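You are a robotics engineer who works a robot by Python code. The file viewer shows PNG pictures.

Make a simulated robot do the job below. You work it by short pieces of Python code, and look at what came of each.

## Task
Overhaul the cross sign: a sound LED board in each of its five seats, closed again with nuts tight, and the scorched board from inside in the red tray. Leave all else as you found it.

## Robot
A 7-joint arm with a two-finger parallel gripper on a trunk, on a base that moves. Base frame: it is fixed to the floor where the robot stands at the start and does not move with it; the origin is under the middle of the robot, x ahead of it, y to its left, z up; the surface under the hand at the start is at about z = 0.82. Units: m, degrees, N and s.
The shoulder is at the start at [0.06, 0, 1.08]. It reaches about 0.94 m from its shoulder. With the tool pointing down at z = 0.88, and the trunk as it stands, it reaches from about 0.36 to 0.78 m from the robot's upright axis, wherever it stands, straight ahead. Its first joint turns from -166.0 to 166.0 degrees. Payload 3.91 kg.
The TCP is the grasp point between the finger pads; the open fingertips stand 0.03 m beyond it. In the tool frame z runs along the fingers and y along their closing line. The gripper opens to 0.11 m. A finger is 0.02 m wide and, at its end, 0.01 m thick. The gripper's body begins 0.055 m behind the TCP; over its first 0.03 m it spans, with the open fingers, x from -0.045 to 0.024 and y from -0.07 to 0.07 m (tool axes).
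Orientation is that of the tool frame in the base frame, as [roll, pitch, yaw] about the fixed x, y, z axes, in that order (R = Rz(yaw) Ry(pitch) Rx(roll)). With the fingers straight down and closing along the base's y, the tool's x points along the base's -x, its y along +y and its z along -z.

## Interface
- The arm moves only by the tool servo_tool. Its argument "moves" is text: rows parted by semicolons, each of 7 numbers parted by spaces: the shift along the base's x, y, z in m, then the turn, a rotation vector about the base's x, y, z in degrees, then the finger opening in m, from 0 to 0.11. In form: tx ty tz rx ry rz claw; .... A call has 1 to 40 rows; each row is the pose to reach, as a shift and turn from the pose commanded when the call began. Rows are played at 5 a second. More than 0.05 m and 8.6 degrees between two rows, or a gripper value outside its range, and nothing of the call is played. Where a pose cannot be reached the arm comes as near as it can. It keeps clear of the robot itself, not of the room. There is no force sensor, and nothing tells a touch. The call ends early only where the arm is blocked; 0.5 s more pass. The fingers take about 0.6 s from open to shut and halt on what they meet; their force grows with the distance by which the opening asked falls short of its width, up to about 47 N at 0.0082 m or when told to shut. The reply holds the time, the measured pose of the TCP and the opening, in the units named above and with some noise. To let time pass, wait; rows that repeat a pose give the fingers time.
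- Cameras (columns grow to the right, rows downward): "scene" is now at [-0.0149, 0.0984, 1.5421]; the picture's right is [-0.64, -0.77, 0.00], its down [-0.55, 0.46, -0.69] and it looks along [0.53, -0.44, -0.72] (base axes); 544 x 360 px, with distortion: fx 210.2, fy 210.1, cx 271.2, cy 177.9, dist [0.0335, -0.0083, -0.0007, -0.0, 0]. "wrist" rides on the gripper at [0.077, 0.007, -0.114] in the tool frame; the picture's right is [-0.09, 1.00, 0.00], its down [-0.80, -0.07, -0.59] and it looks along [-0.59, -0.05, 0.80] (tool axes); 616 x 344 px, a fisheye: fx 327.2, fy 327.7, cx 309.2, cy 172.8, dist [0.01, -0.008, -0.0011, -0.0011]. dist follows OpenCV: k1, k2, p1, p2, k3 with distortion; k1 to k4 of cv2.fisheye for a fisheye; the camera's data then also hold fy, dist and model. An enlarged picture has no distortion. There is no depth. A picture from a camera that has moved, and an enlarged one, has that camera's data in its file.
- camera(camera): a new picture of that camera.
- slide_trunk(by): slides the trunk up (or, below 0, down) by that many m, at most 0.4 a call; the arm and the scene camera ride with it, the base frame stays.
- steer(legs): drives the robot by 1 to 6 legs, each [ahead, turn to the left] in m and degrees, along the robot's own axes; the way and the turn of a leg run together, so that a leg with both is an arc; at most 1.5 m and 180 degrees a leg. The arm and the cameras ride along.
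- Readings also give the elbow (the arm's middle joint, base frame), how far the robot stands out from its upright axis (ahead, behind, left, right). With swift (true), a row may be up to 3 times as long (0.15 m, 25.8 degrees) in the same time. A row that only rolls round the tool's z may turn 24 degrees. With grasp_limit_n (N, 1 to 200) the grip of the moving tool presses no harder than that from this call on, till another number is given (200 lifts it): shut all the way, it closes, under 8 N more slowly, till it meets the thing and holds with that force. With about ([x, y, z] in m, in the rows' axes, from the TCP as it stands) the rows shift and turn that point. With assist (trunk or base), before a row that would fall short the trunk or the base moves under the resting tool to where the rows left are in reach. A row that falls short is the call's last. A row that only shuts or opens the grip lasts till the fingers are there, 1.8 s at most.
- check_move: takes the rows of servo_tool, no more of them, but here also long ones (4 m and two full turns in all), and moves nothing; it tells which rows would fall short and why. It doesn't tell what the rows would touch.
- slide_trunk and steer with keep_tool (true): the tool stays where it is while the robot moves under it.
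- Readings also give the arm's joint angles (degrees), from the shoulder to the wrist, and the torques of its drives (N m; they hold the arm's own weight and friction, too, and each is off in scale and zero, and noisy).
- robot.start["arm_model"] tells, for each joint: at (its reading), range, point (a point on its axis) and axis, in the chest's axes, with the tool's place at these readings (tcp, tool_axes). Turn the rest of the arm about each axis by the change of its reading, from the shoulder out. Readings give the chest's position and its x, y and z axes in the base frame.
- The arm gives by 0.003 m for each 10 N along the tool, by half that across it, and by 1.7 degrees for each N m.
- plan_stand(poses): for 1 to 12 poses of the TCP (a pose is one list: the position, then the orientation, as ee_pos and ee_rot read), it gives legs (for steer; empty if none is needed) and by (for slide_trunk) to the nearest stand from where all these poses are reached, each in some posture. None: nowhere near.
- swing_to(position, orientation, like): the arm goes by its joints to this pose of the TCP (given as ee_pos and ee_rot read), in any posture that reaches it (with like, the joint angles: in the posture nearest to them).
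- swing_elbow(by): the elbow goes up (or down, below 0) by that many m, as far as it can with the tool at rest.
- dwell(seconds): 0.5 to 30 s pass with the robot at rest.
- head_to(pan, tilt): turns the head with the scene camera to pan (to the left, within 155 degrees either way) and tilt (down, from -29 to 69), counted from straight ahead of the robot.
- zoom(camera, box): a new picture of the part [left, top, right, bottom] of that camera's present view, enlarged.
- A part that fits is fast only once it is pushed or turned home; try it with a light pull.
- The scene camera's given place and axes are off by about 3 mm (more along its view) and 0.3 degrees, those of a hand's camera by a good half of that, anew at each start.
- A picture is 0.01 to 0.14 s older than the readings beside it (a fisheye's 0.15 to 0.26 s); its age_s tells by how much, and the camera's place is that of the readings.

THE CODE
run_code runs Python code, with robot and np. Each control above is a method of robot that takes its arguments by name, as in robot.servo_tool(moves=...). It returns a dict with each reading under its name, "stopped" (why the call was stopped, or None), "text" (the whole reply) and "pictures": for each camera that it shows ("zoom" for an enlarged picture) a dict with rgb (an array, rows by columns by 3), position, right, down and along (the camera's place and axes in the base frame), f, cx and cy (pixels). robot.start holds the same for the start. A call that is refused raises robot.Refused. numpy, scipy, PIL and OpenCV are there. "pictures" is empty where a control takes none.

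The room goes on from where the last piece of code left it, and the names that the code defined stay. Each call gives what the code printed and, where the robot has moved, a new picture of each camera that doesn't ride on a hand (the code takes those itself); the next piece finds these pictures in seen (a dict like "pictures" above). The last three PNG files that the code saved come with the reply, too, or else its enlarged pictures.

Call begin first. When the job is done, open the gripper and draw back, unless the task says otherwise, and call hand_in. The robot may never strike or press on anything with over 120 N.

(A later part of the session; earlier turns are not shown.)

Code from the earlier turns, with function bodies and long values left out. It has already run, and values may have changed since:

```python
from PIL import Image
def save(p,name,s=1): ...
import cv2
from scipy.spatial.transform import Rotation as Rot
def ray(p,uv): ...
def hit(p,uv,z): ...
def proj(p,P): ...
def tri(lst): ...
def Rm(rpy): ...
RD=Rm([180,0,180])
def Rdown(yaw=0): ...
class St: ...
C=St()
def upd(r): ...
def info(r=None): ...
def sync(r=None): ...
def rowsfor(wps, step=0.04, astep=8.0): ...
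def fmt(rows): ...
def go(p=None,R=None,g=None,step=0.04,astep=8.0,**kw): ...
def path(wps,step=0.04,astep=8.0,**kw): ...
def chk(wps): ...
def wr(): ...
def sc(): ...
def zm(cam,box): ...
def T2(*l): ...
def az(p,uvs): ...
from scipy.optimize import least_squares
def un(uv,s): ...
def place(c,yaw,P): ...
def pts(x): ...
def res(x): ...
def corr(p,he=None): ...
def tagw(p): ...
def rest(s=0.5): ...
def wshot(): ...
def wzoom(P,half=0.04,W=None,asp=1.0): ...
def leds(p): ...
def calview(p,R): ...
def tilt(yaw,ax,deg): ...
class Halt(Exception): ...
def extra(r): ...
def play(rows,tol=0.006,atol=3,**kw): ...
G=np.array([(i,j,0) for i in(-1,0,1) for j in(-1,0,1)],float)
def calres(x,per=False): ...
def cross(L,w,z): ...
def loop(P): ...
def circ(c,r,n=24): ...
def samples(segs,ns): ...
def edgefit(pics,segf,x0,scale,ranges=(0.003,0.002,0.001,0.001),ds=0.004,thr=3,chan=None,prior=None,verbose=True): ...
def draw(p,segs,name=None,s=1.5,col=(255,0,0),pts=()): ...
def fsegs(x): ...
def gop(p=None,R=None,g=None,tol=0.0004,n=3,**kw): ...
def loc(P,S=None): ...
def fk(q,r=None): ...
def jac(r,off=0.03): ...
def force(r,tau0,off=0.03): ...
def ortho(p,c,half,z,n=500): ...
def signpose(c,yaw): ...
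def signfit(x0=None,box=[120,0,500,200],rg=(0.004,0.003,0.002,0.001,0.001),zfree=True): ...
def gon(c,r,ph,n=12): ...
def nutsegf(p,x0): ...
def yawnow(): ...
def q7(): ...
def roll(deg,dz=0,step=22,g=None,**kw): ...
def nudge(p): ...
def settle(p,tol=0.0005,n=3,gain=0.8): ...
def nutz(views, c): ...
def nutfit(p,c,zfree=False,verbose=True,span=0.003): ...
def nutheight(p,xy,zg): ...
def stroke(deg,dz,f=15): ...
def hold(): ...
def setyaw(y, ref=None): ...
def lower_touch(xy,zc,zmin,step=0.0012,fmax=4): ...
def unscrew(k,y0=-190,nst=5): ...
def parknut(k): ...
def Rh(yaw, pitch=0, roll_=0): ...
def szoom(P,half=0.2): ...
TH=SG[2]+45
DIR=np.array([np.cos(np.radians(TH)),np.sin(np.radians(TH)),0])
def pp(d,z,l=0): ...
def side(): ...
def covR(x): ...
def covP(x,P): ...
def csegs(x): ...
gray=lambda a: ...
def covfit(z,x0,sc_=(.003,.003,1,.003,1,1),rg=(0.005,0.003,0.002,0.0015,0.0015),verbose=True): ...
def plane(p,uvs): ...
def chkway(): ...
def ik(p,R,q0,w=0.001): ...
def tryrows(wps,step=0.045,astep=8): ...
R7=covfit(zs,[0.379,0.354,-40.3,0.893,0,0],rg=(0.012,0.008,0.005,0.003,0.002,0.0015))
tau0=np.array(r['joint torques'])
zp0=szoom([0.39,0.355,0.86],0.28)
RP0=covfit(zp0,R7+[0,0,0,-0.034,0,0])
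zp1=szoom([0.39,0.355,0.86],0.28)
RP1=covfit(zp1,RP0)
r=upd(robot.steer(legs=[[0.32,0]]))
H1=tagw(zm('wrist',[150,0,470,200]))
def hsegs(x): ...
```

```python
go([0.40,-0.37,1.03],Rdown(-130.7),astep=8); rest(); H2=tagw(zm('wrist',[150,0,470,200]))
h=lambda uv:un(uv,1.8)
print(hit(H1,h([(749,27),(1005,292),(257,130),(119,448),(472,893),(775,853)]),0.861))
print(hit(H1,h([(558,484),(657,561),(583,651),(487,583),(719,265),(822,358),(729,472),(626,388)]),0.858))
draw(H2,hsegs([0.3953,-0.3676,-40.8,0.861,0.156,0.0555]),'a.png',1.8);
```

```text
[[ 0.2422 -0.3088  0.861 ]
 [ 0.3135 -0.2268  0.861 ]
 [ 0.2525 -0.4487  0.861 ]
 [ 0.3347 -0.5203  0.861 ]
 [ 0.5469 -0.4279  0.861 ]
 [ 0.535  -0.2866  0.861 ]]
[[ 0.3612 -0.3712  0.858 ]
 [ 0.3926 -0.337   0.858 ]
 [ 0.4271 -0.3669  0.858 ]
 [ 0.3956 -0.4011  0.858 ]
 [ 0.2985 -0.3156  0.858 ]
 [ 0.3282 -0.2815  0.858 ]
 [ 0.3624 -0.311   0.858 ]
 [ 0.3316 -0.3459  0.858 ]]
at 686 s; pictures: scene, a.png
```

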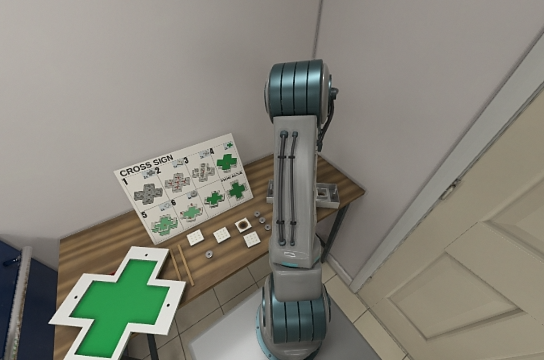

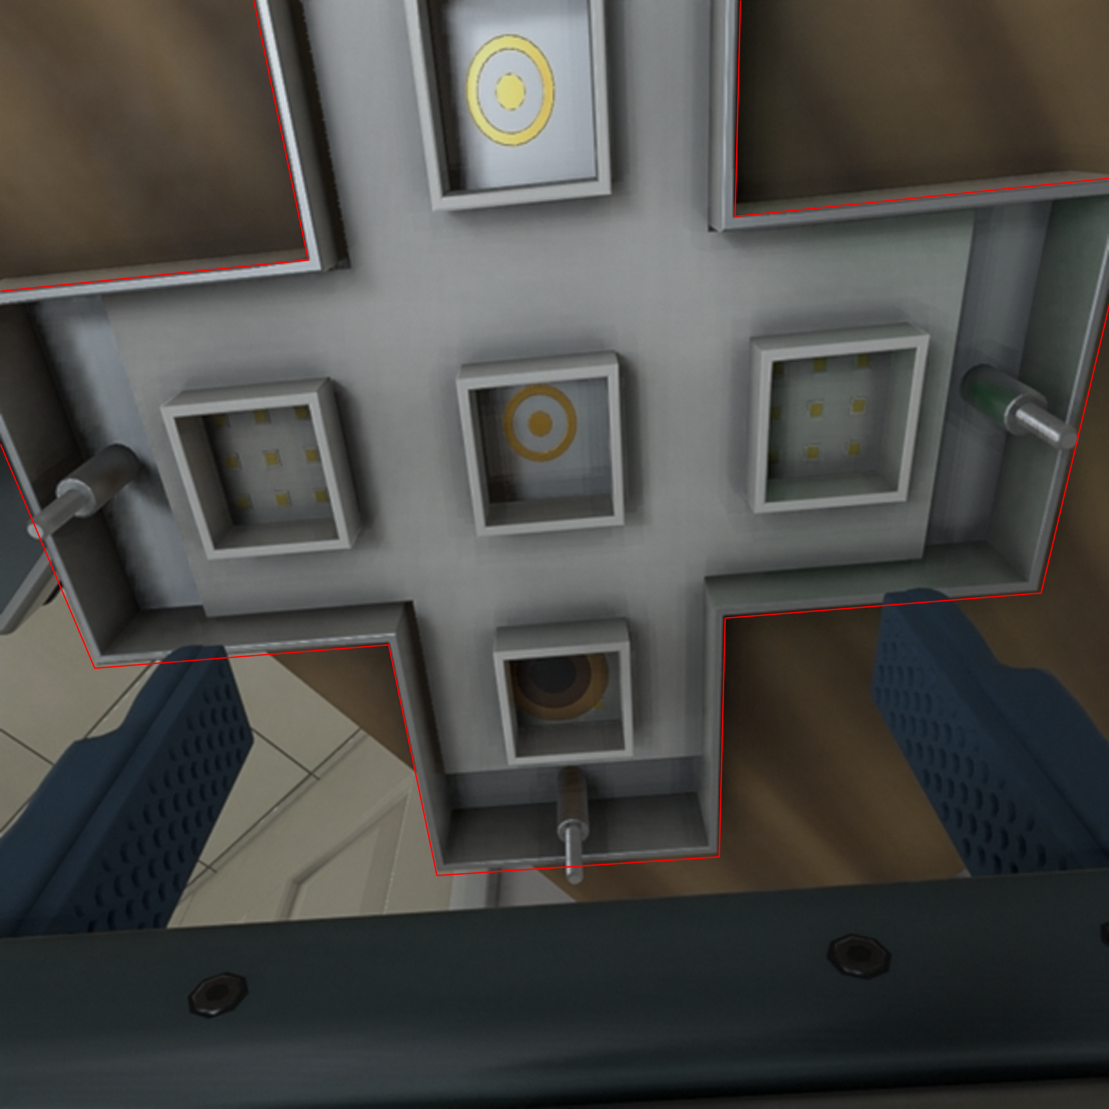

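```python
def hsegs(x):
    cx,cy,yaw,zt,L,w,t=x
    return loop(place((cx,cy),yaw,cross(L,w,zt)))+loop(place((cx,cy),yaw,cross(L-t,w-t,zt)))
def sq(c,h,z): return np.array([(c[0]+h,c[1]+h,z),(c[0]+h,c[1]-h,z),(c[0]-h,c[1]-h,z),(c[0]-h,c[1]+h,z)])
SEATS={'C':(0,0),'NL':(-1,0),'NR':(0,-1),'FR':(1,0),'FL':(0,1)}
def rsegs(x):
    cx,cy,yaw,zt,pt,ho,hi=x; out=[]
    for s in SEATS.values():
        for hh in (ho,hi): out+=loop(place((cx,cy),yaw,sq(np.array(s)*pt,hh,zt)))
    return out
rg=(0.0013,0.001,0.001,0.0007,0.0005)
HS=edgefit([H1,H2],hsegs,[0.3942,-0.368,-41,0.861,0.155,0.055,0.003],[.003,.003,1,.003,.001,.001,.001],ranges=rg,ds=0.003)
for p in (H1,H2): edgefit([p],hsegs,HS,[.003,.003,1,0,0,0,0],ranges=rg,ds=0.003)
RS=edgefit([H1,H2],rsegs,[0.3942,-0.369,-41,0.858,0.0845,0.023,0.020],[.003,.003,1,.003,.001,.001,.001],ranges=rg,ds=0.002)
for p in (H1,H2): edgefit([p],rsegs,RS,[.003,.003,1,0,0,0,0],ranges=rg,ds=0.002)
Image.fromarray(np.hstack([draw(p,hsegs(HS)+rsegs(RS),s=1.1) for p in (H1,H2)])).save('a.png')
print('plate corners',T2((H1,h((893,354))*2),(H2,h((104,297))*2)),T2((H1,h((226,470))*2),(H2,h((446,773))*2)))
print('pad',T2((H1,h((571,540))*2),(H2,h((540,423))*2)),T2((H1,h((729,653))*2),(H2,h((510,91))*2)))
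print('led',T2((H1,h((717,358))*2),(H2,h((271,457))*2)))
print('stud',T2((H1,h((876,225))*2),(H2,h((36,528))*2)),T2((H1,h((197,354))*2),(H2,h((574,877))*2)))
```

```text
fit [  0.394   -0.3686 -40.8269   0.8617   0.1537   0.0545   0.0025] n 1246 med mm 0.22
fit [  0.3939  -0.3684 -40.7729   0.8617   0.1537   0.0545   0.0025] n 755 med mm 0.20
fit [  0.394   -0.3688 -40.8697   0.8617   0.1537   0.0545   0.0025] n 492 med mm 0.19
fit [  0.3951  -0.3696 -40.8002   0.8581   0.0857   0.0229   0.0198] n 1372 med mm 0.11
fit [  0.3951  -0.3696 -40.7635   0.8581   0.0857   0.0229   0.0198] n 823 med mm 0.06
fit [  0.3953  -0.3695 -40.8948   0.8581   0.0857   0.0229   0.0198] n 495 med mm 0.14
plate corners (array([ 0.334 , -0.2503,  0.8337]), array([0.0007, 0.0007])) (array([ 0.3243, -0.4282,  0.9285]), array([0.0309, 0.0309]))
pad (array([ 0.3953, -0.3682,  0.8206]), array([0.0007, 0.0007])) (array([ 0.4519, -0.3027,  0.8212]), array([0.0009, 0.0009]))
led (array([ 0.3297, -0.3115,  0.8334]), array([0.001, 0.001]))
stud (array([ 0.289 , -0.2758,  0.8863]), array([0.0006, 0.0006])) (array([ 0.3039, -0.4741,  0.8867]), array([0.001, 0.001]))
at 686 s; pictures: a.png
```

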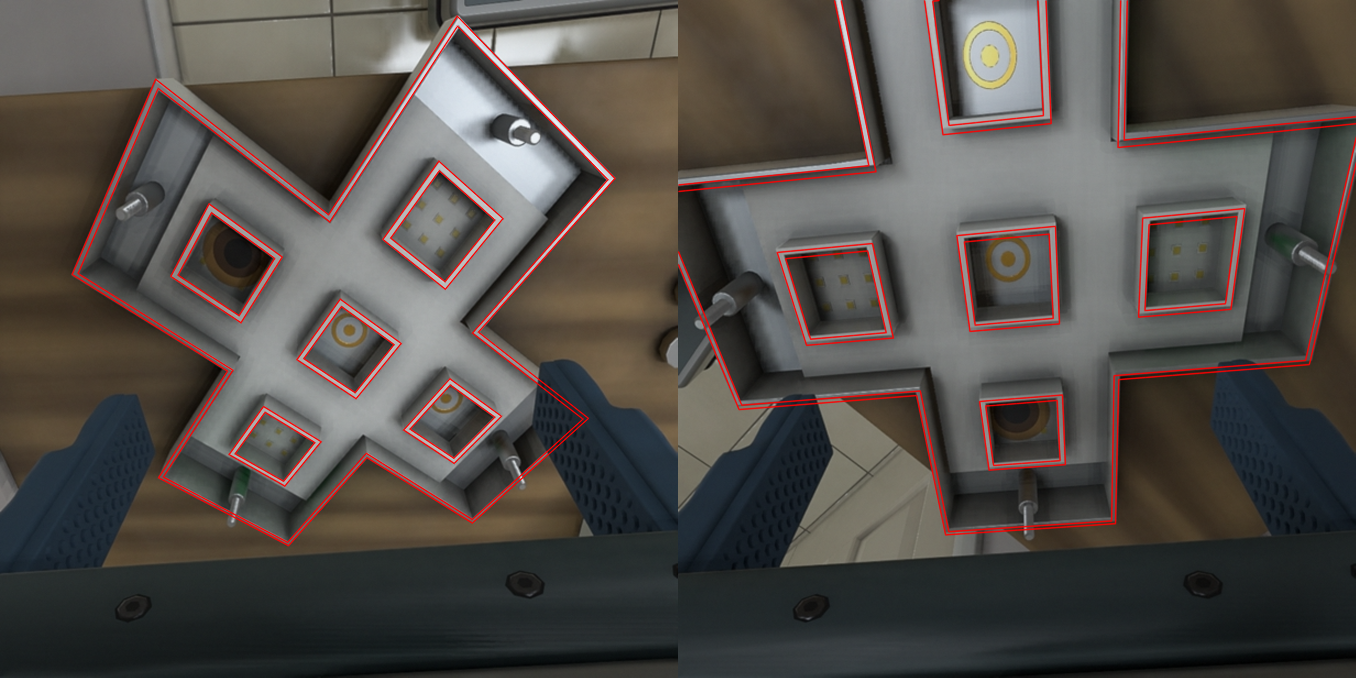

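```python
HY=-40.8; HC=np.array([0.3947,-0.3688])
go([RS[0],RS[1],0.97],Rdown(HY),g=0.062); go([RS[0],RS[1],0.915]); rest()
def zw(): return tagw(zm('wrist',[150,0,470,200]))
z=zw(); X=edgefit([z],rsegs,RS,[.003,.003,1,.003,0,0,0],ranges=(0.002,)+rg,ds=0.002)
tgt=np.r_[X[:2],0.8745]; go(tgt,Rdown(X[2]),step=0.012); rest(); print(settle(tgt,tol=0.001,n=1)); 
go(g=0.0,grasp_limit_n=20); r=rest(); info(); tau0=np.array(r['joint torques']); RG=(np.array(r['ee_pos']),Rm(r['ee_rot']))
z1=zw(); X1=edgefit([z1],rsegs,X,[.003,.003,1,.003,0,0,0],ranges=(0.002,)+rg,ds=0.002)
for i in range(3):
    r=go(C.p+[0,0,0.005+0.005*i],step=0.003); print(r['ee_pos'],force(r,tau0).round(1))
z2=zw()
Image.fromarray(np.hstack([draw(z1,rsegs(X1),s=1),z2['rgb']])).save('a.png')
```

```text
fit [  0.395   -0.3686 -40.6988   0.8589   0.0857   0.0229   0.0198] n 590 med mm 0.08
[-0.0012 -0.0004 -0.0008]
t 695.1 pos [0.3939, -0.3691, 0.8734] rot [-180.0, 0.0, 139.1] w 0.0457 q [48.1, 43.4, 2.9, 103.3, -3.8, 33.3, -1.9] tau [1.12, -23.55, -0.37, -6.66, 0.25, -0.03, 0.15] stop None
fit [  0.3963  -0.3699 -40.7543   0.8585   0.0857   0.0229   0.0198] n 434 med mm 0.08
[0.3954, -0.3682, 0.8779] [-1.   0.4  1.6  0.  -0.1  0. ]
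[0.3946, -0.3684, 0.8894] [-0.2  0.2  2.3  0.   0.1 -0. ]
[0.3945, -0.369, 0.9043] [-0.4  0.3  2.5  0.   0.1 -0. ]
at 698 s; pictures: scene, a.png
```

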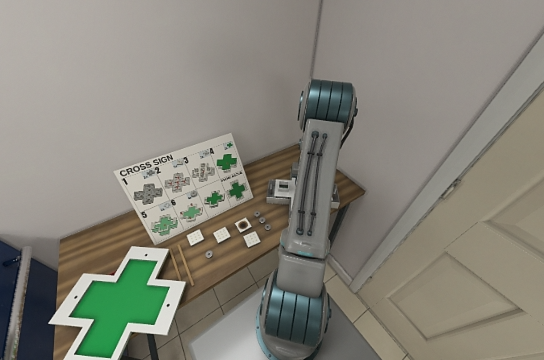

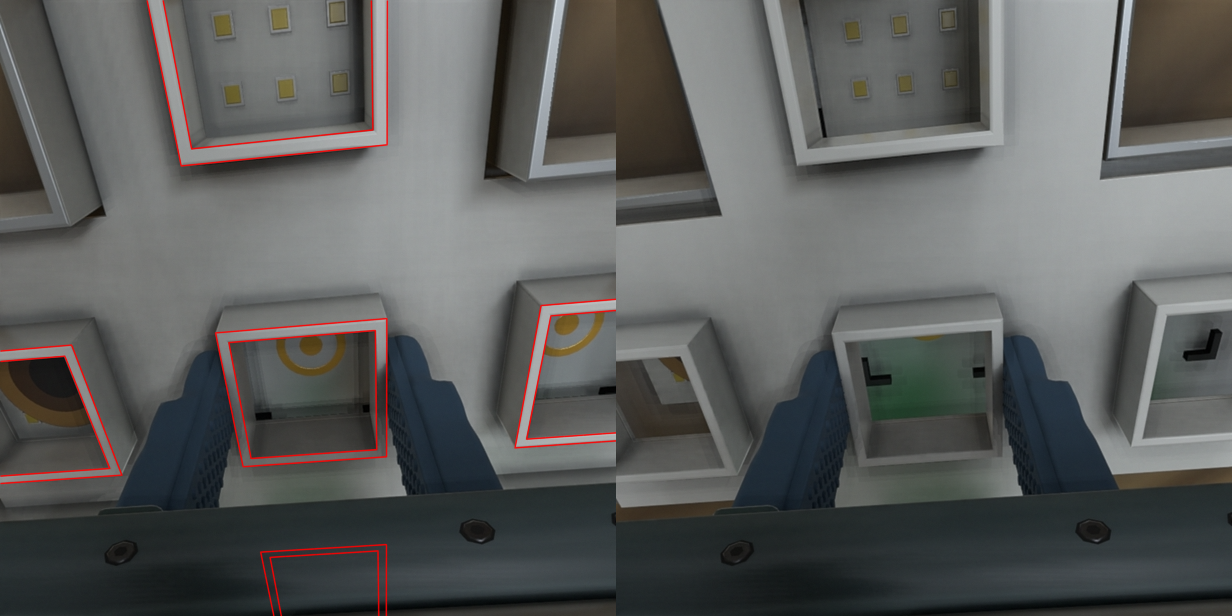

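```python
go(np.r_[C.p[:2],0.99],step=0.015); go([0.40,0.0,0.99],Rdown(-15),step=0.03); RPK=np.array([0.39,0.357]); go(np.r_[RPK,0.99],Rdown(4.5),step=0.03); print(C.last['joint angles'],C.last['elbow'])
go(np.r_[RPK,0.915],step=0.015); rest(); a=wshot()
lower_touch(RPK,0.899,0.888,fmax=3); info(); RPKZ=C.last['ee_pos'][2]
go(g=0.062); rest(); go(np.r_[RPK,0.96],step=0.015); go([0.36,0.33,1.05],g=0.11); rest(); b=zw()
Image.fromarray(np.hstack([cv2.resize(a['rgb'],(1103,616))[:,200:900],b['rgb']])).save('a.png')
```

```text
[-26.2, 32.5, 25.4, 104.0, -18.1, 47.4, 56.0] [0.2418, 0.1198, 1.4045]
touch 0.8934 [0.3894, 0.3588, 0.8944] [ 1.   0.8 -6.1]
t 714.1 pos [0.3894, 0.3588, 0.8944] rot [-179.9, 0.1, -175.6] w 0.0457 q [-29.5, 42.2, 21.3, 105.5, -24.2, 36.8, 60.9] tau [0.47, -22.99, 0.76, -6.74, 0.25, 0.17, 0.24] stop None
at 719 s; pictures: scene, a.png
```

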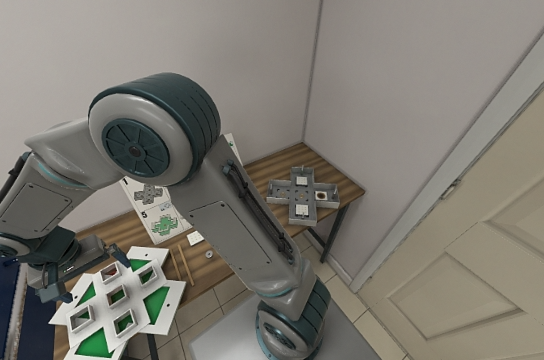

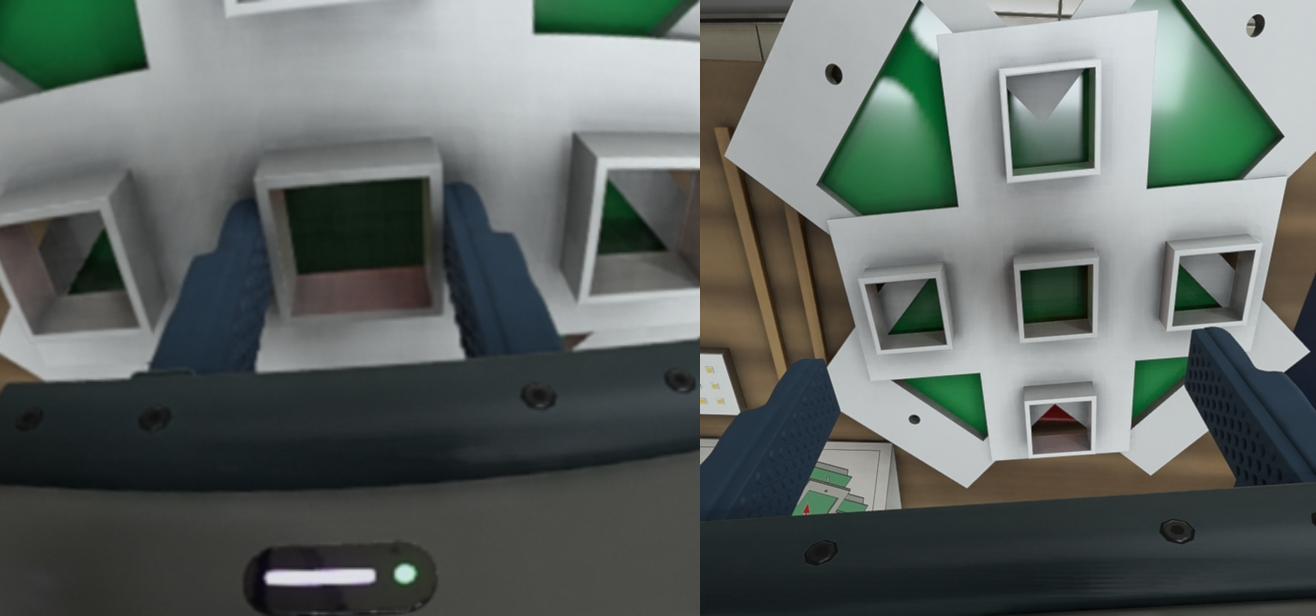

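```python
go([0.38,0.0,1.05],RD); go([0.36,-0.37,1.03],Rdown(HY)); rest(); H3=zw()
zc=wzoom(np.r_[HC,0.823],0.05)
zf=wzoom(np.r_[place(HC,HY,[0.086,0,0])[0][:2],0.833],0.04); zn_=wzoom(np.r_[place(HC,HY,[-0.086,0,0])[0][:2],0.833],0.04)
draw(H3,[],'a.png',1.6); Image.fromarray(np.hstack([cv2.resize(p['rgb'],(500,500)) for p in (zc,zf,zn_)])).save('b.png')
```

```text
at 725 s; pictures: scene, a.png, b.png
```

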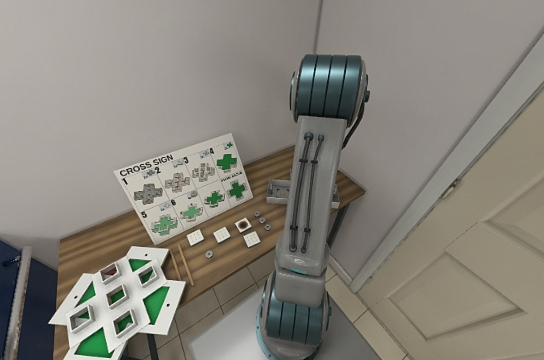

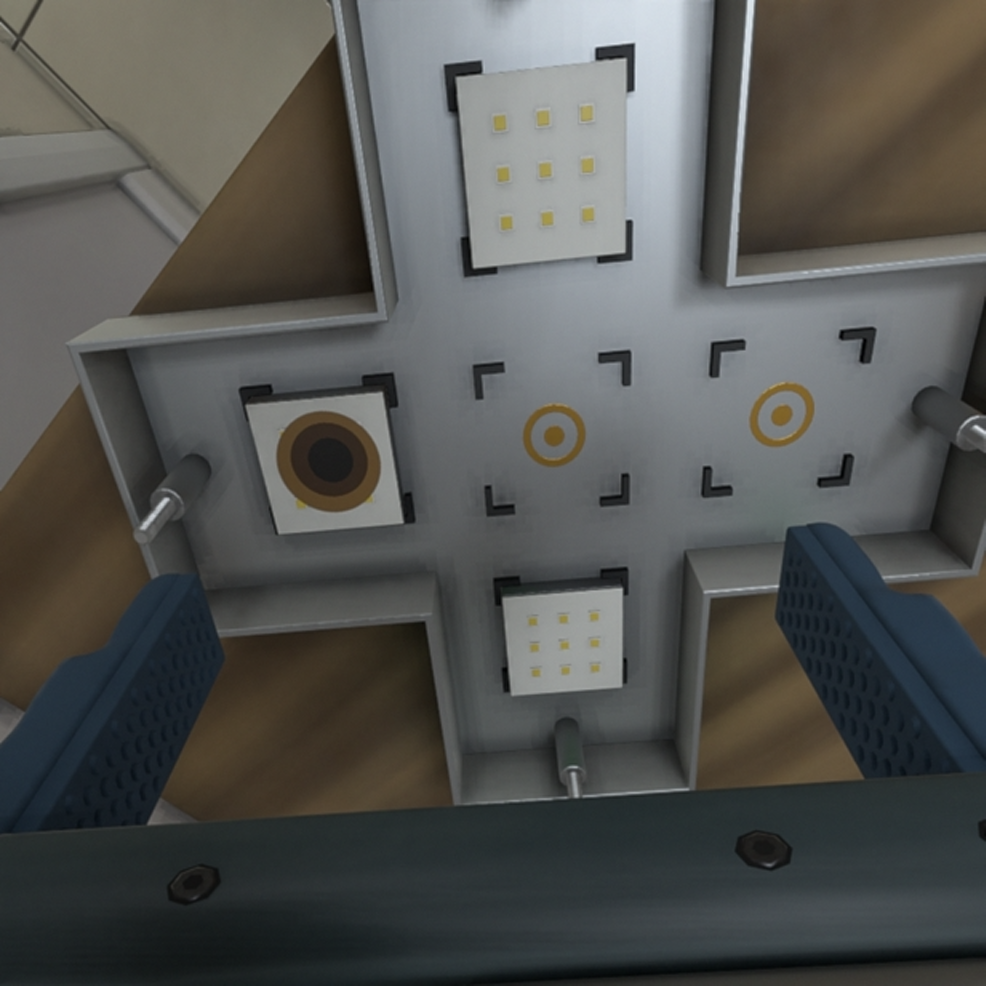

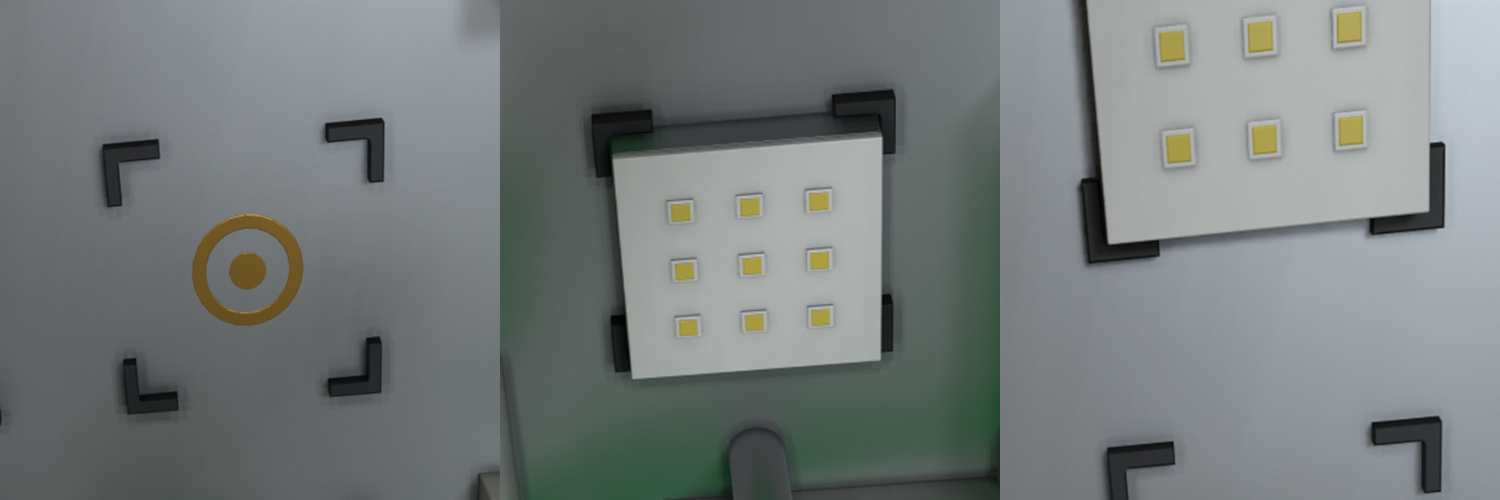

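```python
def brk(x):
    cx,cy,yaw,z,ho,hi,ln=x; out=[]
    for a in (0,90,180,270):
        P=np.array([(ho,ho,z),(ho,ho-ln,z),(hi,ho-ln,z),(hi,hi,z),(ho-ln,hi,z),(ho-ln,ho,z)])
        out+=loop(place((cx,cy),yaw+a,P))
    return out
def bsegs(x):
    cx,cy,yaw,z,hh=x; return loop(place((cx,cy),yaw,sq((0,0),hh,z)))
def ledfit(p,x0,zfree=True,verbose=True):
    # x0: cx,cy,yaw,z(LED top)
    im=p['rgb'].astype(float); y=(im[...,0]+im[...,1])/2-im[...,2]
    P=place(x0[:2],x0[2],G*0.013)+[0,0,x0[3]]; uv=proj(p,P)
    m=(y>0.55*np.percentile(y[(im.max(2)>60)],99.7)).astype(np.uint8); n,lab,st,ce=cv2.connectedComponentsWithStats(m)
    mpp=np.linalg.norm(P[4]-p['position'])/p['f']; a0=(0.0035/mpp)**2
    ce=np.array([ce[i] for i in range(1,n) if 0.45*a0<st[i,4]<1.8*a0])
    x=np.array(x0,float)
    for it in range(3):
        uv=proj(p,place(x[:2],x[2],G*0.013)+[0,0,x[3]]); d=np.linalg.norm(uv[:,None]-ce[None],axis=2); j=d.argmin(1); ok=d.min(1)*mpp<(0.006 if it==0 else 0.001)
        F=least_squares(lambda v:((proj(p,place(v[:2],v[2],G*0.013)+[0,0,v[3] if zfree else x0[3]])-ce[j])[ok]).ravel()*mpp*1000,x,x_scale=[.001,.001,1,.001],loss='cauchy',f_scale=0.3); x=F.x
    if verbose: print('led',x,'n',ok.sum(),'rms %.3f'%np.std(F.fun))
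    return x
cf=place(HC,HY,[0.086,0,0])[0]
xl=ledfit(zf,[cf[0],cf[1],HY,0.835]); xb=edgefit([zf],bsegs,[xl[0],xl[1],xl[2],xl[3]-0.001,0.025],[.002,.002,1,0,.001],ranges=(0.001,0.0005,0.0003),ds=0.002)
# a second view of the middle seat from the other side
go([HC[0],HC[1],0.95],Rdown(HY)); rest(); za=wzoom(np.r_[HC,0.823],0.045)
roll(-180); rest(); zb=wzoom(np.r_[HC,0.823],0.045)
def pad(p,c):
    im=p['rgb'].astype(float); y=im[...,0]-im[...,2]; n,lab,st,ce=cv2.connectedComponentsWithStats((y>45).astype(np.uint8))
    u=proj(p,c); mpp=np.linalg.norm(c-p['position'])/p['f']; a0=np.pi*(0.0035/mpp)**2
    k=[i for i in range(1,n) if 0.4*a0<st[i,4]<1.8*a0]; i=min(k,key=lambda i:np.linalg.norm(ce[i]-u)); return ce[i]
PC,e=tri([(p,pad(p,np.r_[HC,0.823])) for p in (za,zb)]); print('pad',PC,e)
BK=edgefit([za,zb],brk,[PC[0],PC[1],HY,PC[2]+0.003,0.0288,0.0258,0.012],[.002,.002,1,.002,.001,.001,.001],ranges=(0.001,0.0007,0.0005,0.0003),ds=0.001)
Image.fromarray(np.hstack([draw(p,brk(BK),s=1.1) for p in (za,zb)])).save('a.png')
```

```text
led [  0.4607  -0.4246 -40.8701   0.8369] n 9 rms 0.010
fit [  0.4607  -0.4246 -40.8767   0.8359   0.025 ] n 104 med mm 0.03
pad [ 0.3962 -0.3682  0.8253] [0.00022894176881634756, 0.00022894176881639513]
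fit [  0.3963  -0.3682 -40.7408   0.8282   0.0289   0.0252   0.0122] n 265 med mm 0.06
at 729 s; pictures: scene, a.png
```

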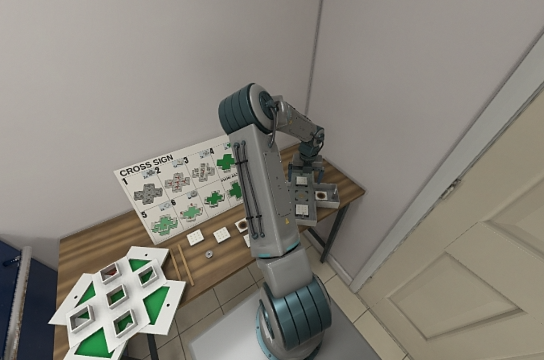

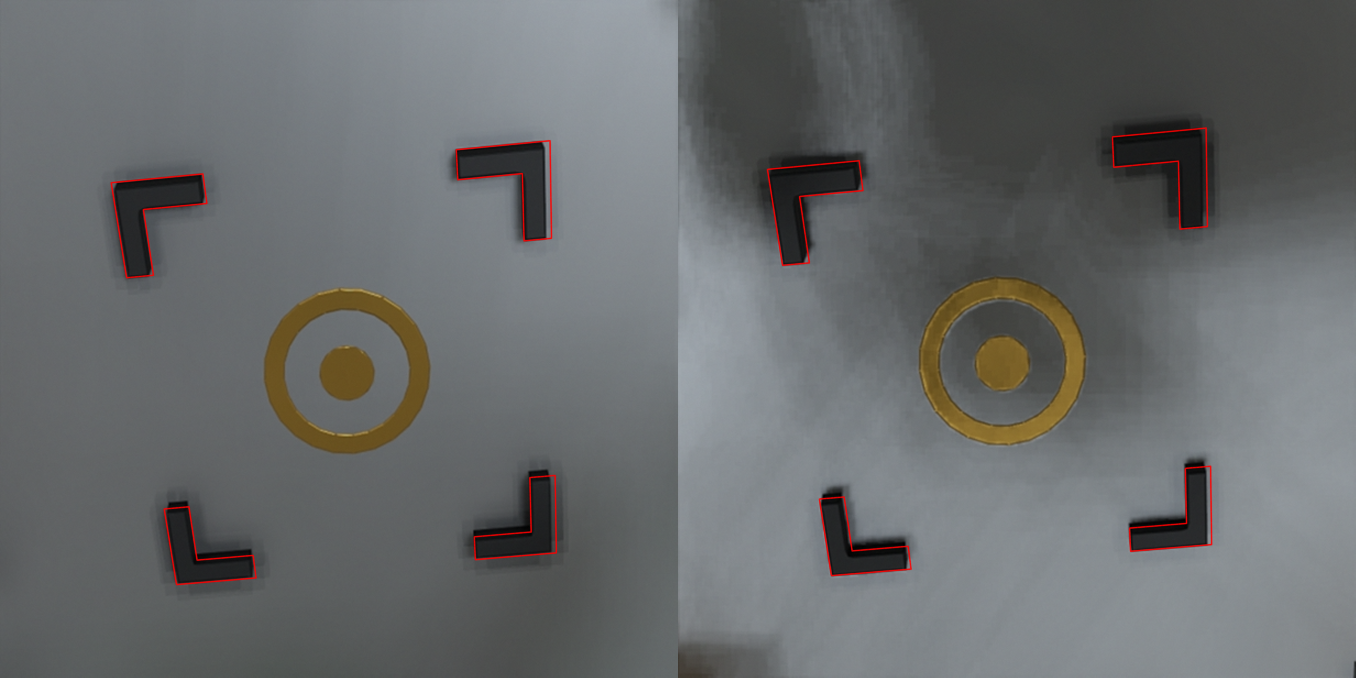

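```python
roll(180); C.yaw=HY
HC=np.array([0.3958,-0.3682]); ZF=0.8253
def inhand(x0):
    z=tagw(zm('wrist',[240,40,380,180])); return z,ledfit(z,x0,verbose=False)
def pickboard(c,yaw,zl=0.8328):
    go(np.r_[C.p[:2],0.96],g=0.064); go(np.r_[c,0.96],Rdown(yaw)); go(np.r_[c,0.90],step=0.03); rest()
    z=wzoom(np.r_[c,zl],0.04); x=ledfit(z,[c[0],c[1],yaw,zl])
    tgt=np.r_[x[:2],zl+0.0212]; go(tgt,Rdown(x[2]),step=0.015); rest(); print(settle(tgt,tol=0.001,n=1))
    go(g=0.0,grasp_limit_n=18); r=rest(); print(r['ee_pos'],r['gripper_width'])
    go(C.p+[0,0,0.015],step=0.006); go(np.r_[C.p[:2],0.93],step=0.03); r=rest()
    z2,xh=inhand([*r['ee_pos'][:2],x[2],r['ee_pos'][2]-0.0212])
    Rt=Rm(r['ee_rot']); C.off=Rt.inv().apply(np.r_[xh[:2],xh[3]]-r['ee_pos']); C.dyaw=(xh[2]-(Rt*RD.inv()).as_rotvec(degrees=True)[2]+45)%90-45
    print('in hand',C.off,C.dyaw); return [z['rgb'],z2['rgb']]
ims=pickboard((0.465,0.103),-3)
Image.fromarray(np.hstack([cv2.resize(a,(450,450)) for a in ims])).save('a.png')
```

```text
led [ 0.4697  0.1046 -2.4675  0.83  ] n 9 rms 0.010
[ 0.0003 -0.0005  0.0011]
[0.4702, 0.1043, 0.8548] 0.0493
in hand [ 0.0015 -0.0001  0.023 ] -0.05545663804167589
at 746 s; pictures: scene, a.png
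```

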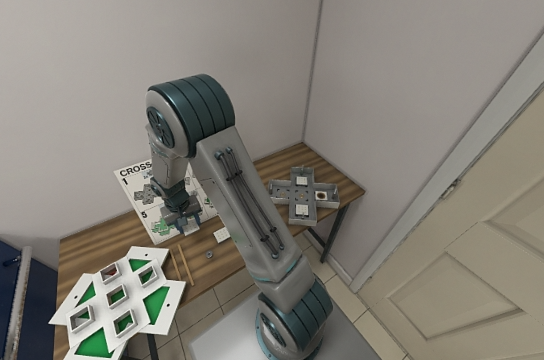

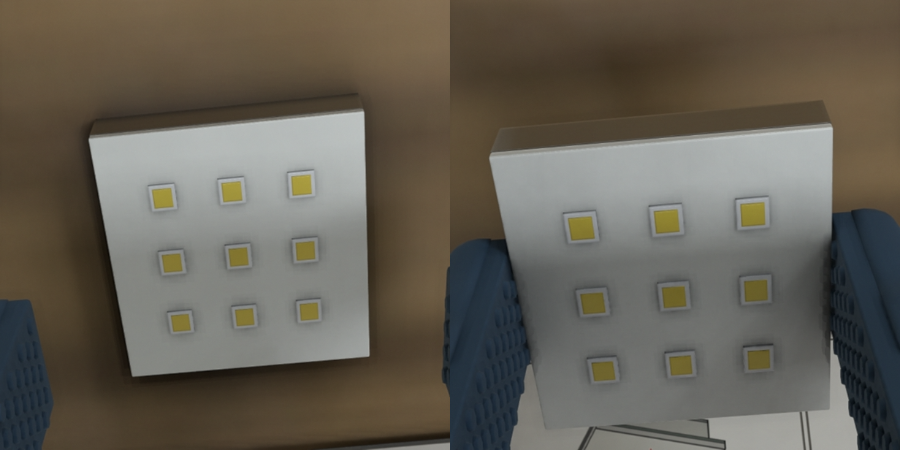

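```python
def brkf(p,x0,which=(0,90,180,270)):
    cam=np.array(p['position'])
    def poly(x,a,z):
        cx,cy,yaw,zf_,ho,hi,ln,hb=x
        return place((cx,cy),yaw+a,np.array([(ho,ho,z),(ho,ho-ln,z),(hi,ho-ln,z),(hi,hi,z),(ho-ln,hi,z),(ho-ln,ho,z)]))
    face={}
    for a in which:
        face[a]=[(np.array([-(b-c)[1],(b-c)[0]])@(cam-c)[:2])>0 for c,b in loop(poly(x0,a,x0[3]))]   # clockwise polygon: left normal is outward
    def f(x):
        out=[]
        for a in which:
            lo=loop(poly(x,a,x[3])); hi_=loop(poly(x,a,x[3]+x[7])); out+=[l if fc_ else h_ for l,h_,fc_ in zip(lo,hi_,face[a])]
        return out
    return f
for p in (za,zb):
    x0=np.array([PC[0],PC[1],HY,ZF,0.0285,0.0255,0.012,0.003]); f_=brkf(p,x0)
    B=edgefit([p],f_,x0,[.002,.002,1,0,.001,.001,.001,.001],ranges=(0.0008,0.0005,0.0003),ds=0.0007)
BD=B[4:].copy()
def seatxy(k): return place(HC,HY,np.r_[np.array(SEATS[k])*0.0858,0])[0][:2]
def compare(k,yaw,name=None):
    r=C.last; z=tagw(zm('wrist',[235,15,385,165]))
    Rt=Rm(r['ee_rot']); b=np.array(r['ee_pos'])+Rt.apply(C.off)
    xb=ledfit(z,[b[0],b[1],yaw,b[2]],zfree=False,verbose=False)
    s=seatxy(k); x0=np.r_[s,yaw,ZF,BD]; f_=brkf(z,x0,(90,180))
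    xs=edgefit([z],f_,x0,[.002,.002,0,0,0,0,0,0],ranges=(0.0014,0.001,0.0006,0.0004),ds=0.0007,verbose=False,chan=lambda a:np.minimum(a,110))
    xs=edgefit([z],f_,xs,[.002,.002,1,0,0,0,0,0],ranges=(0.0004,0.0003),ds=0.0007,verbose=False,chan=lambda a:np.minimum(a,110))
    e=xs[:2]-xb[:2]; print('seat',xs[:3],'board',xb,'err mm',(e*1000).round(2),'dyaw %.2f'%(xs[2]-xb[2]),'gap %.4f'%(b[2]-0.0116-ZF))
    return e,xs[2]-xb[2],draw(z,f_(xs)+bsegs([xb[0],xb[1],xb[2],xb[3]-0.001,0.025]),s=1)
def over(k,yaw,gap):
    R=Rdown(yaw-C.dyaw); return np.r_[seatxy(k),ZF+0.0116+gap]-R.apply(C.off),R
go(np.r_[C.p[:2],0.96]); p,R=over('C',HY,0.1); go(p,R); go(over('C',HY,0.02)[0],step=0.02); rest(); e,dy,i1=compare('C',HY)
go(over('C',HY,0.006)[0],step=0.007); rest(); e,dy,i2=compare('C',HY); info()
Image.fromarray(np.hstack([i1,i2])).save('a.png')
```

```text
fit [  0.3961  -0.3684 -40.7053   0.8253   0.0283   0.0254   0.0115   0.0039] n 266 med mm 0.03
fit [  0.3965  -0.3681 -40.8028   0.8253   0.0283   0.0255   0.0114   0.0045] n 248 med mm 0.04
seat [  0.3956  -0.3675 -40.8293] board [  0.3971  -0.3669 -40.644    0.8563] err mm [-1.55 -0.66] dyaw -0.19 gap 0.0194
seat [  0.3948  -0.3675 -40.7106] board [  0.3952  -0.3683 -40.5527   0.8432] err mm [-0.37  0.79] dyaw -0.16 gap 0.0063
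t 752.0 pos [0.3978, -0.369, 0.8662] rot [-179.9, 0.2, 139.5] w 0.0493 q [42.9, 44.5, -3.8, 103.1, 4.9, 32.3, -9.2] tau [0.84, -24.16, -1.32, -6.48, 0.21, 0.04, 0.13] stop None
at 752 s; pictures: scene, a.png
```

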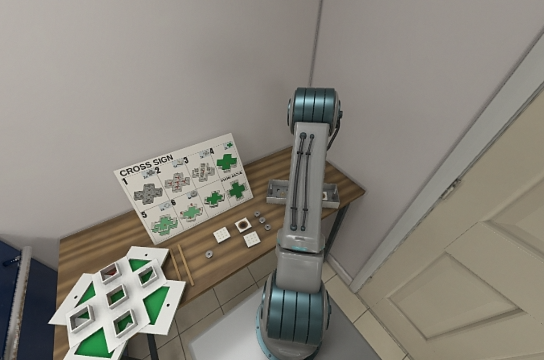

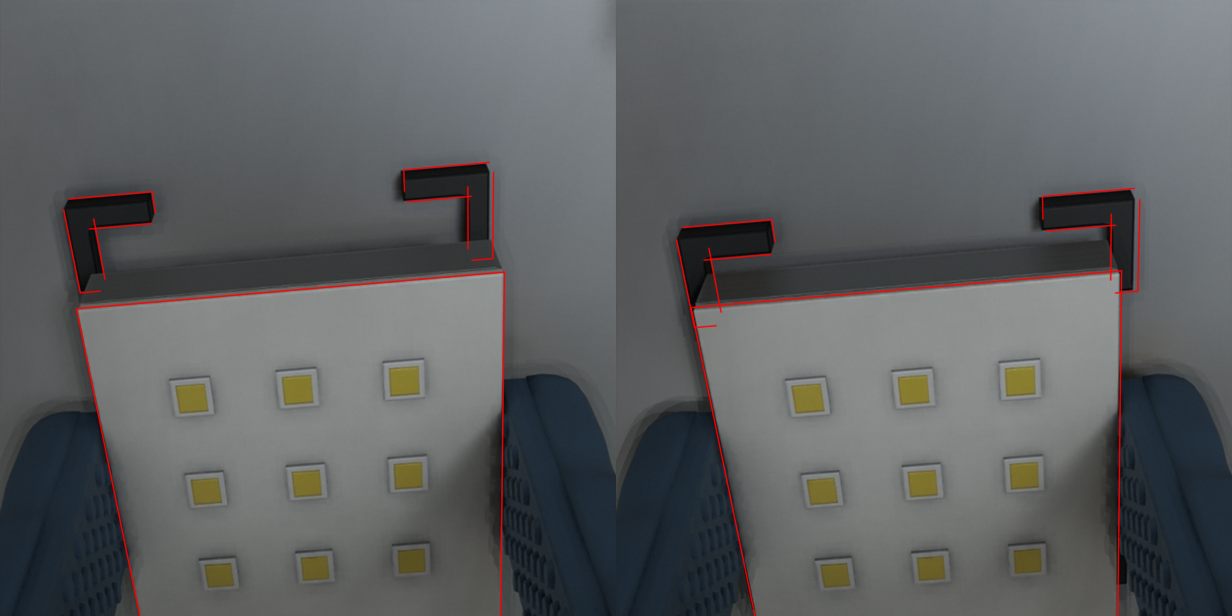

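```python
def corners(k,yaw):
    W=wshot(); out=[]
    for s in (-1,1):
        P=place(seatxy(k),yaw,[-0.023,s*0.0235,ZF+0.003])[0]; u,v=proj(W,P); z=tagw(zm('wrist',[u-24,v-24,u+24,v+24])); out.append(z)
    return out
def enh(a,g=2.2): return np.clip(255*(a/255.)**0.6*1.3,0,255).astype(np.uint8)
cs=corners('C',HY); print([ (c['f'],c['rgb'].shape) for c in cs])
Image.fromarray(np.hstack([enh(c['rgb']) for c in cs])).save('a.png')
```

```text
[(2297.9, (616, 616, 3)), (2297.9, (616, 616, 3))]
at 752 s; pictures: a.png
```

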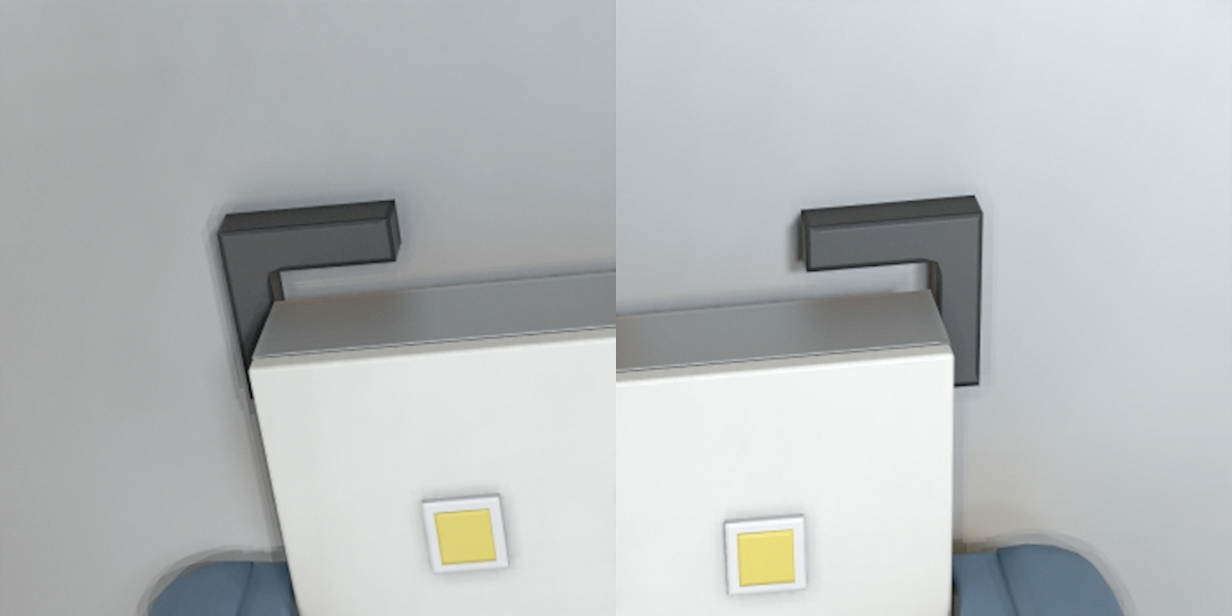

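```python
def L2(P): return Rot.from_euler('z',-HY,degrees=True).apply(np.array(P)-np.r_[HC,0])
zb_=0.8432-0.0116
for n,a,b,z_ in [('top outer',(219,234),(366,211),ZF+0.003),('top inner',(269,272),(323,261),ZF+0.003),('bot outer',(226,215),(357,196),ZF),('board bot',(275,302),(314,290),zb_),('board top',(250,366),(337,354),0.8422)]:
    A=L2(hit(cs[0],a,z_));B_=L2(hit(cs[1],b,z_)); print(n,A[:2]*1000,B_[:2]*1000,'width %.2f mid %.2f'%((B_-A)[1]*1000,(B_+A)[1]*500))
```

```text
top outer [-29.053  -28.5959] [-29.306   27.7508] width 56.35 mid -0.42
top inner [-26.3036 -25.804 ] [-26.3406  25.032 ] width 50.84 mid -0.39
bot outer [-29.3333 -28.5593] [-29.3973  27.583 ] width 56.14 mid -0.49
board bot [-25.4009 -25.0973] [-25.6155  24.0539] width 49.15 mid -0.52
board top [-25.1771 -25.1703] [-25.2068  24.1552] width 49.33 mid -0.51
at 752 s; pictures: none, as the robot has not moved
```

```python
def press(zstop,fmax=3.5,step=0.001):
    r=C.last; tau0=np.array(r['joint torques'])
    while C.p[2]>zstop:
        r=go(C.p-[0,0,step],tol=0.008); F=force(r,tau0); b=np.array(r['ee_pos'])+Rm(r['ee_rot']).apply(C.off)
        print('cmd %.4f'%C.p[2],r['ee_pos'],'gap %.4f'%(b[2]-0.0116-ZF),F[:3].round(1))
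        if F[2]<-fmax: break
    return b[2]-0.0116-ZF
gap=press(0.853,step=0.0015); rest()
cs=corners('C',HY); Image.fromarray(np.hstack([enh(c['rgb'])[100:450,100:500] for c in cs])).save('a.png')
```

```text
cmd 0.8644 [0.3966, -0.3696, 0.8625] gap 0.0026 [ 0.1 -0.3  0.5]
cmd 0.8629 [0.3969, -0.3683, 0.8618] gap 0.0019 [ 0.7  0.7 -1.4]
cmd 0.8614 [0.3966, -0.3693, 0.8604] gap 0.0005 [0.1 0.6 0.3]
cmd 0.8599 [0.3967, -0.3689, 0.8593] gap -0.0006 [ 0.3  0.  -2. ]
cmd 0.8584 [0.3963, -0.3691, 0.8594] gap -0.0005 [ 1.8 -1.2 -8.4]
at 755 s; pictures: scene, a.png
```

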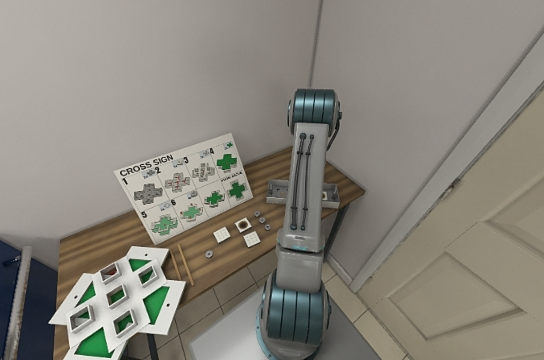

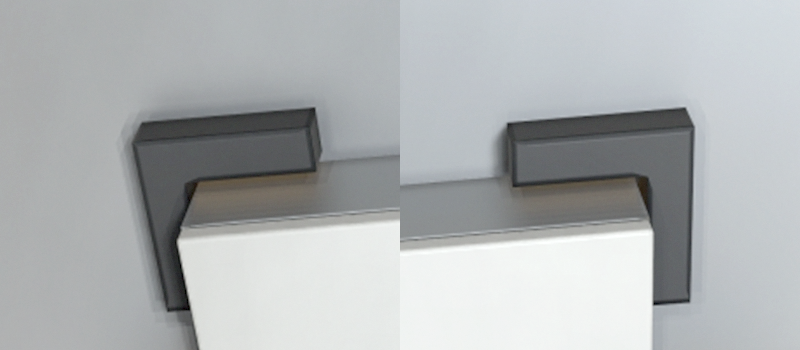

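```python
go(C.p+[0,0,0.001]); go(g=0.06); rest(); go(C.p+[0,0,0.02],step=0.008); go(np.r_[C.p[:2],0.94])
s=seatxy('NR'); Y2=HY+90
go(np.r_[s,0.94],Rdown(Y2)); go(np.r_[s,0.905]); rest()
z=wzoom(np.r_[s,0.836],0.04); x=edgefit([z],bsegs,[s[0],s[1],Y2,0.8359,0.0247],[.002,.002,1,0,0],ranges=(0.002,0.001,0.0005,0.0003),ds=0.002,chan=lambda a:np.maximum(a,110))
tgt=np.r_[x[:2],0.8585]; go(tgt,Rdown(x[2]),step=0.012); rest(); print(settle(tgt,tol=0.001,n=1))
z1=tagw(zm('wrist',[220,20,400,190]))
go(g=0.0,grasp_limit_n=18); r=rest(); info(); tau0=np.array(r['joint torques']); ZSC=r['ee_pos'][2]
for i in range(5):
    r=go(C.p+[0,0,0.002],tol=0.009); print(r['ee_pos'],force(r,tau0)[:3].round(1))
z2=tagw(zm('wrist',[220,20,400,190]))
Image.fromarray(np.hstack([cv2.resize(a,(450,450)) for a in (draw(z,bsegs(x),s=1),z1['rgb'],z2['rgb'])])).save('a.png')
```

```text
fit [ 0.3402 -0.4338 49.1229  0.8359  0.0247] n 70 med mm 0.12
[-0.0008  0.0006 -0.0006]
t 765.6 pos [0.339, -0.4331, 0.8575] rot [179.7, 0.1, -130.8] w 0.0494 q [65.7, 47.8, 14.3, 99.6, -18.3, 35.1, -90.0] tau [0.94, -24.45, 0.18, -6.98, 0.2, -0.12, 0.13] stop None
[0.3409, -0.4329, 0.8583] [ 1.1 -0.1  3.4]
[0.3404, -0.4346, 0.8612] [-0.8  0.9  1.2]
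[0.3402, -0.4344, 0.8642] [-1.   0.8  2.7]
[0.3399, -0.4342, 0.8652] [-0.5  1.6  1.2]
[0.3399, -0.4337, 0.8675] [-0.7  1.   1.6]
at 768 s; pictures: scene, a.png
```

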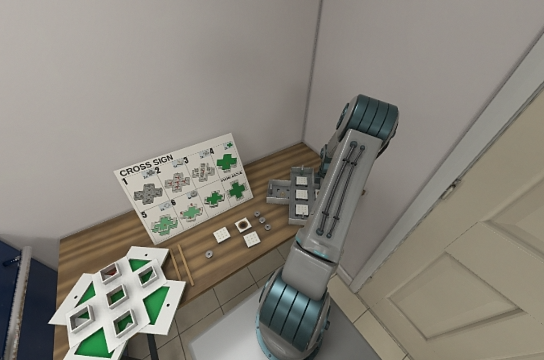

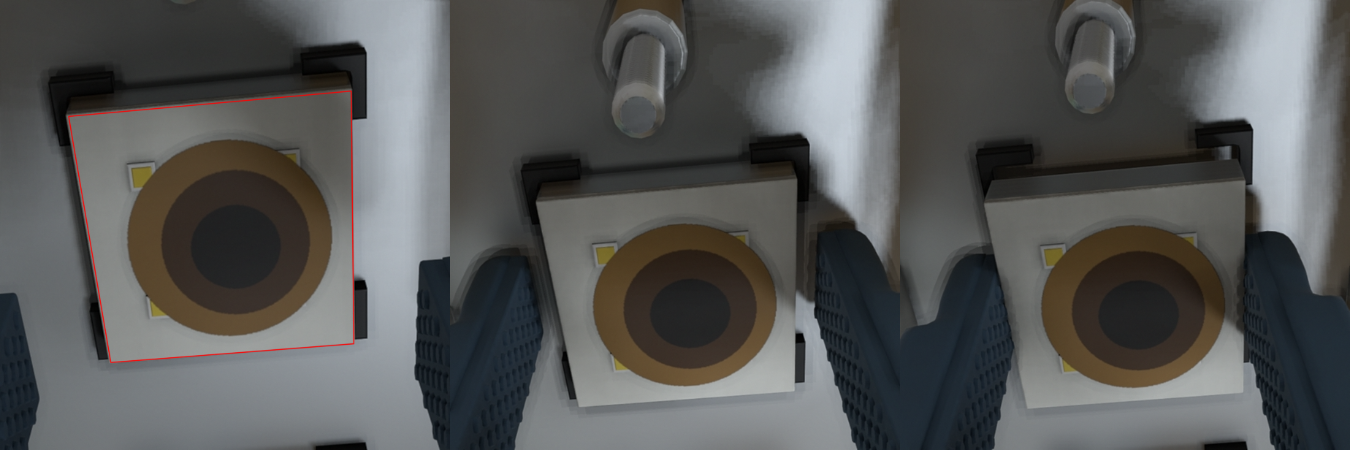

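```python
BD=np.array([0.0281,0.0254,0.0115,0.003])
go(np.r_[C.p[:2],0.96],step=0.02); SCP=np.array([0.467,0.10]); go(np.r_[SCP,0.96],Rdown(-2)); lower_touch(SCP,0.854,0.847); go(g=0.064); rest(); go(np.r_[SCP,0.90],step=0.02)
ims=pickboard((0.421,0.017),-2.2)
def hoverseat(k,yaw):
    go(np.r_[C.p[:2],0.96]); p,R=over(k,yaw,0.1); go(p,R); go(over(k,yaw,0.02)[0],step=0.02); rest(); e,dy,i1=compare(k,yaw)
    go(over(k,yaw,0.0065)[0],step=0.007); rest(); e,dy,i2=compare(k,yaw); return e,dy,i2
e,dy,i2=hoverseat('NR',Y2)
cs=corners('NR',Y2); Image.fromarray(np.hstack([i2]+[np.vstack([enh(c['rgb'])[130:438,100:500] for c in cs])])).save('a.png')
```

```text
touch 0.852 [0.4676, 0.0993, 0.8529] [-0.6 -1.1 -4.9]
led [ 0.4216  0.0179 -2.1964  0.831 ] n 9 rms 0.010
[ 0.0004 -0.0012 -0.0002]
[0.4228, 0.0184, 0.8546] 0.0492
in hand [0.0004 0.0016 0.0216] -0.07406165919654484
seat [ 0.3398 -0.4332 48.872 ] board [ 0.3418 -0.434  49.2524  0.8546] err mm [-1.97  0.79] dyaw -0.38 gap 0.0177
seat [ 0.339  -0.4324 49.6065] board [ 0.3401 -0.4345 49.2645  0.8429] err mm [-1.1   2.11] dyaw 0.34 gap 0.0060
at 797 s; pictures: scene, a.png
```

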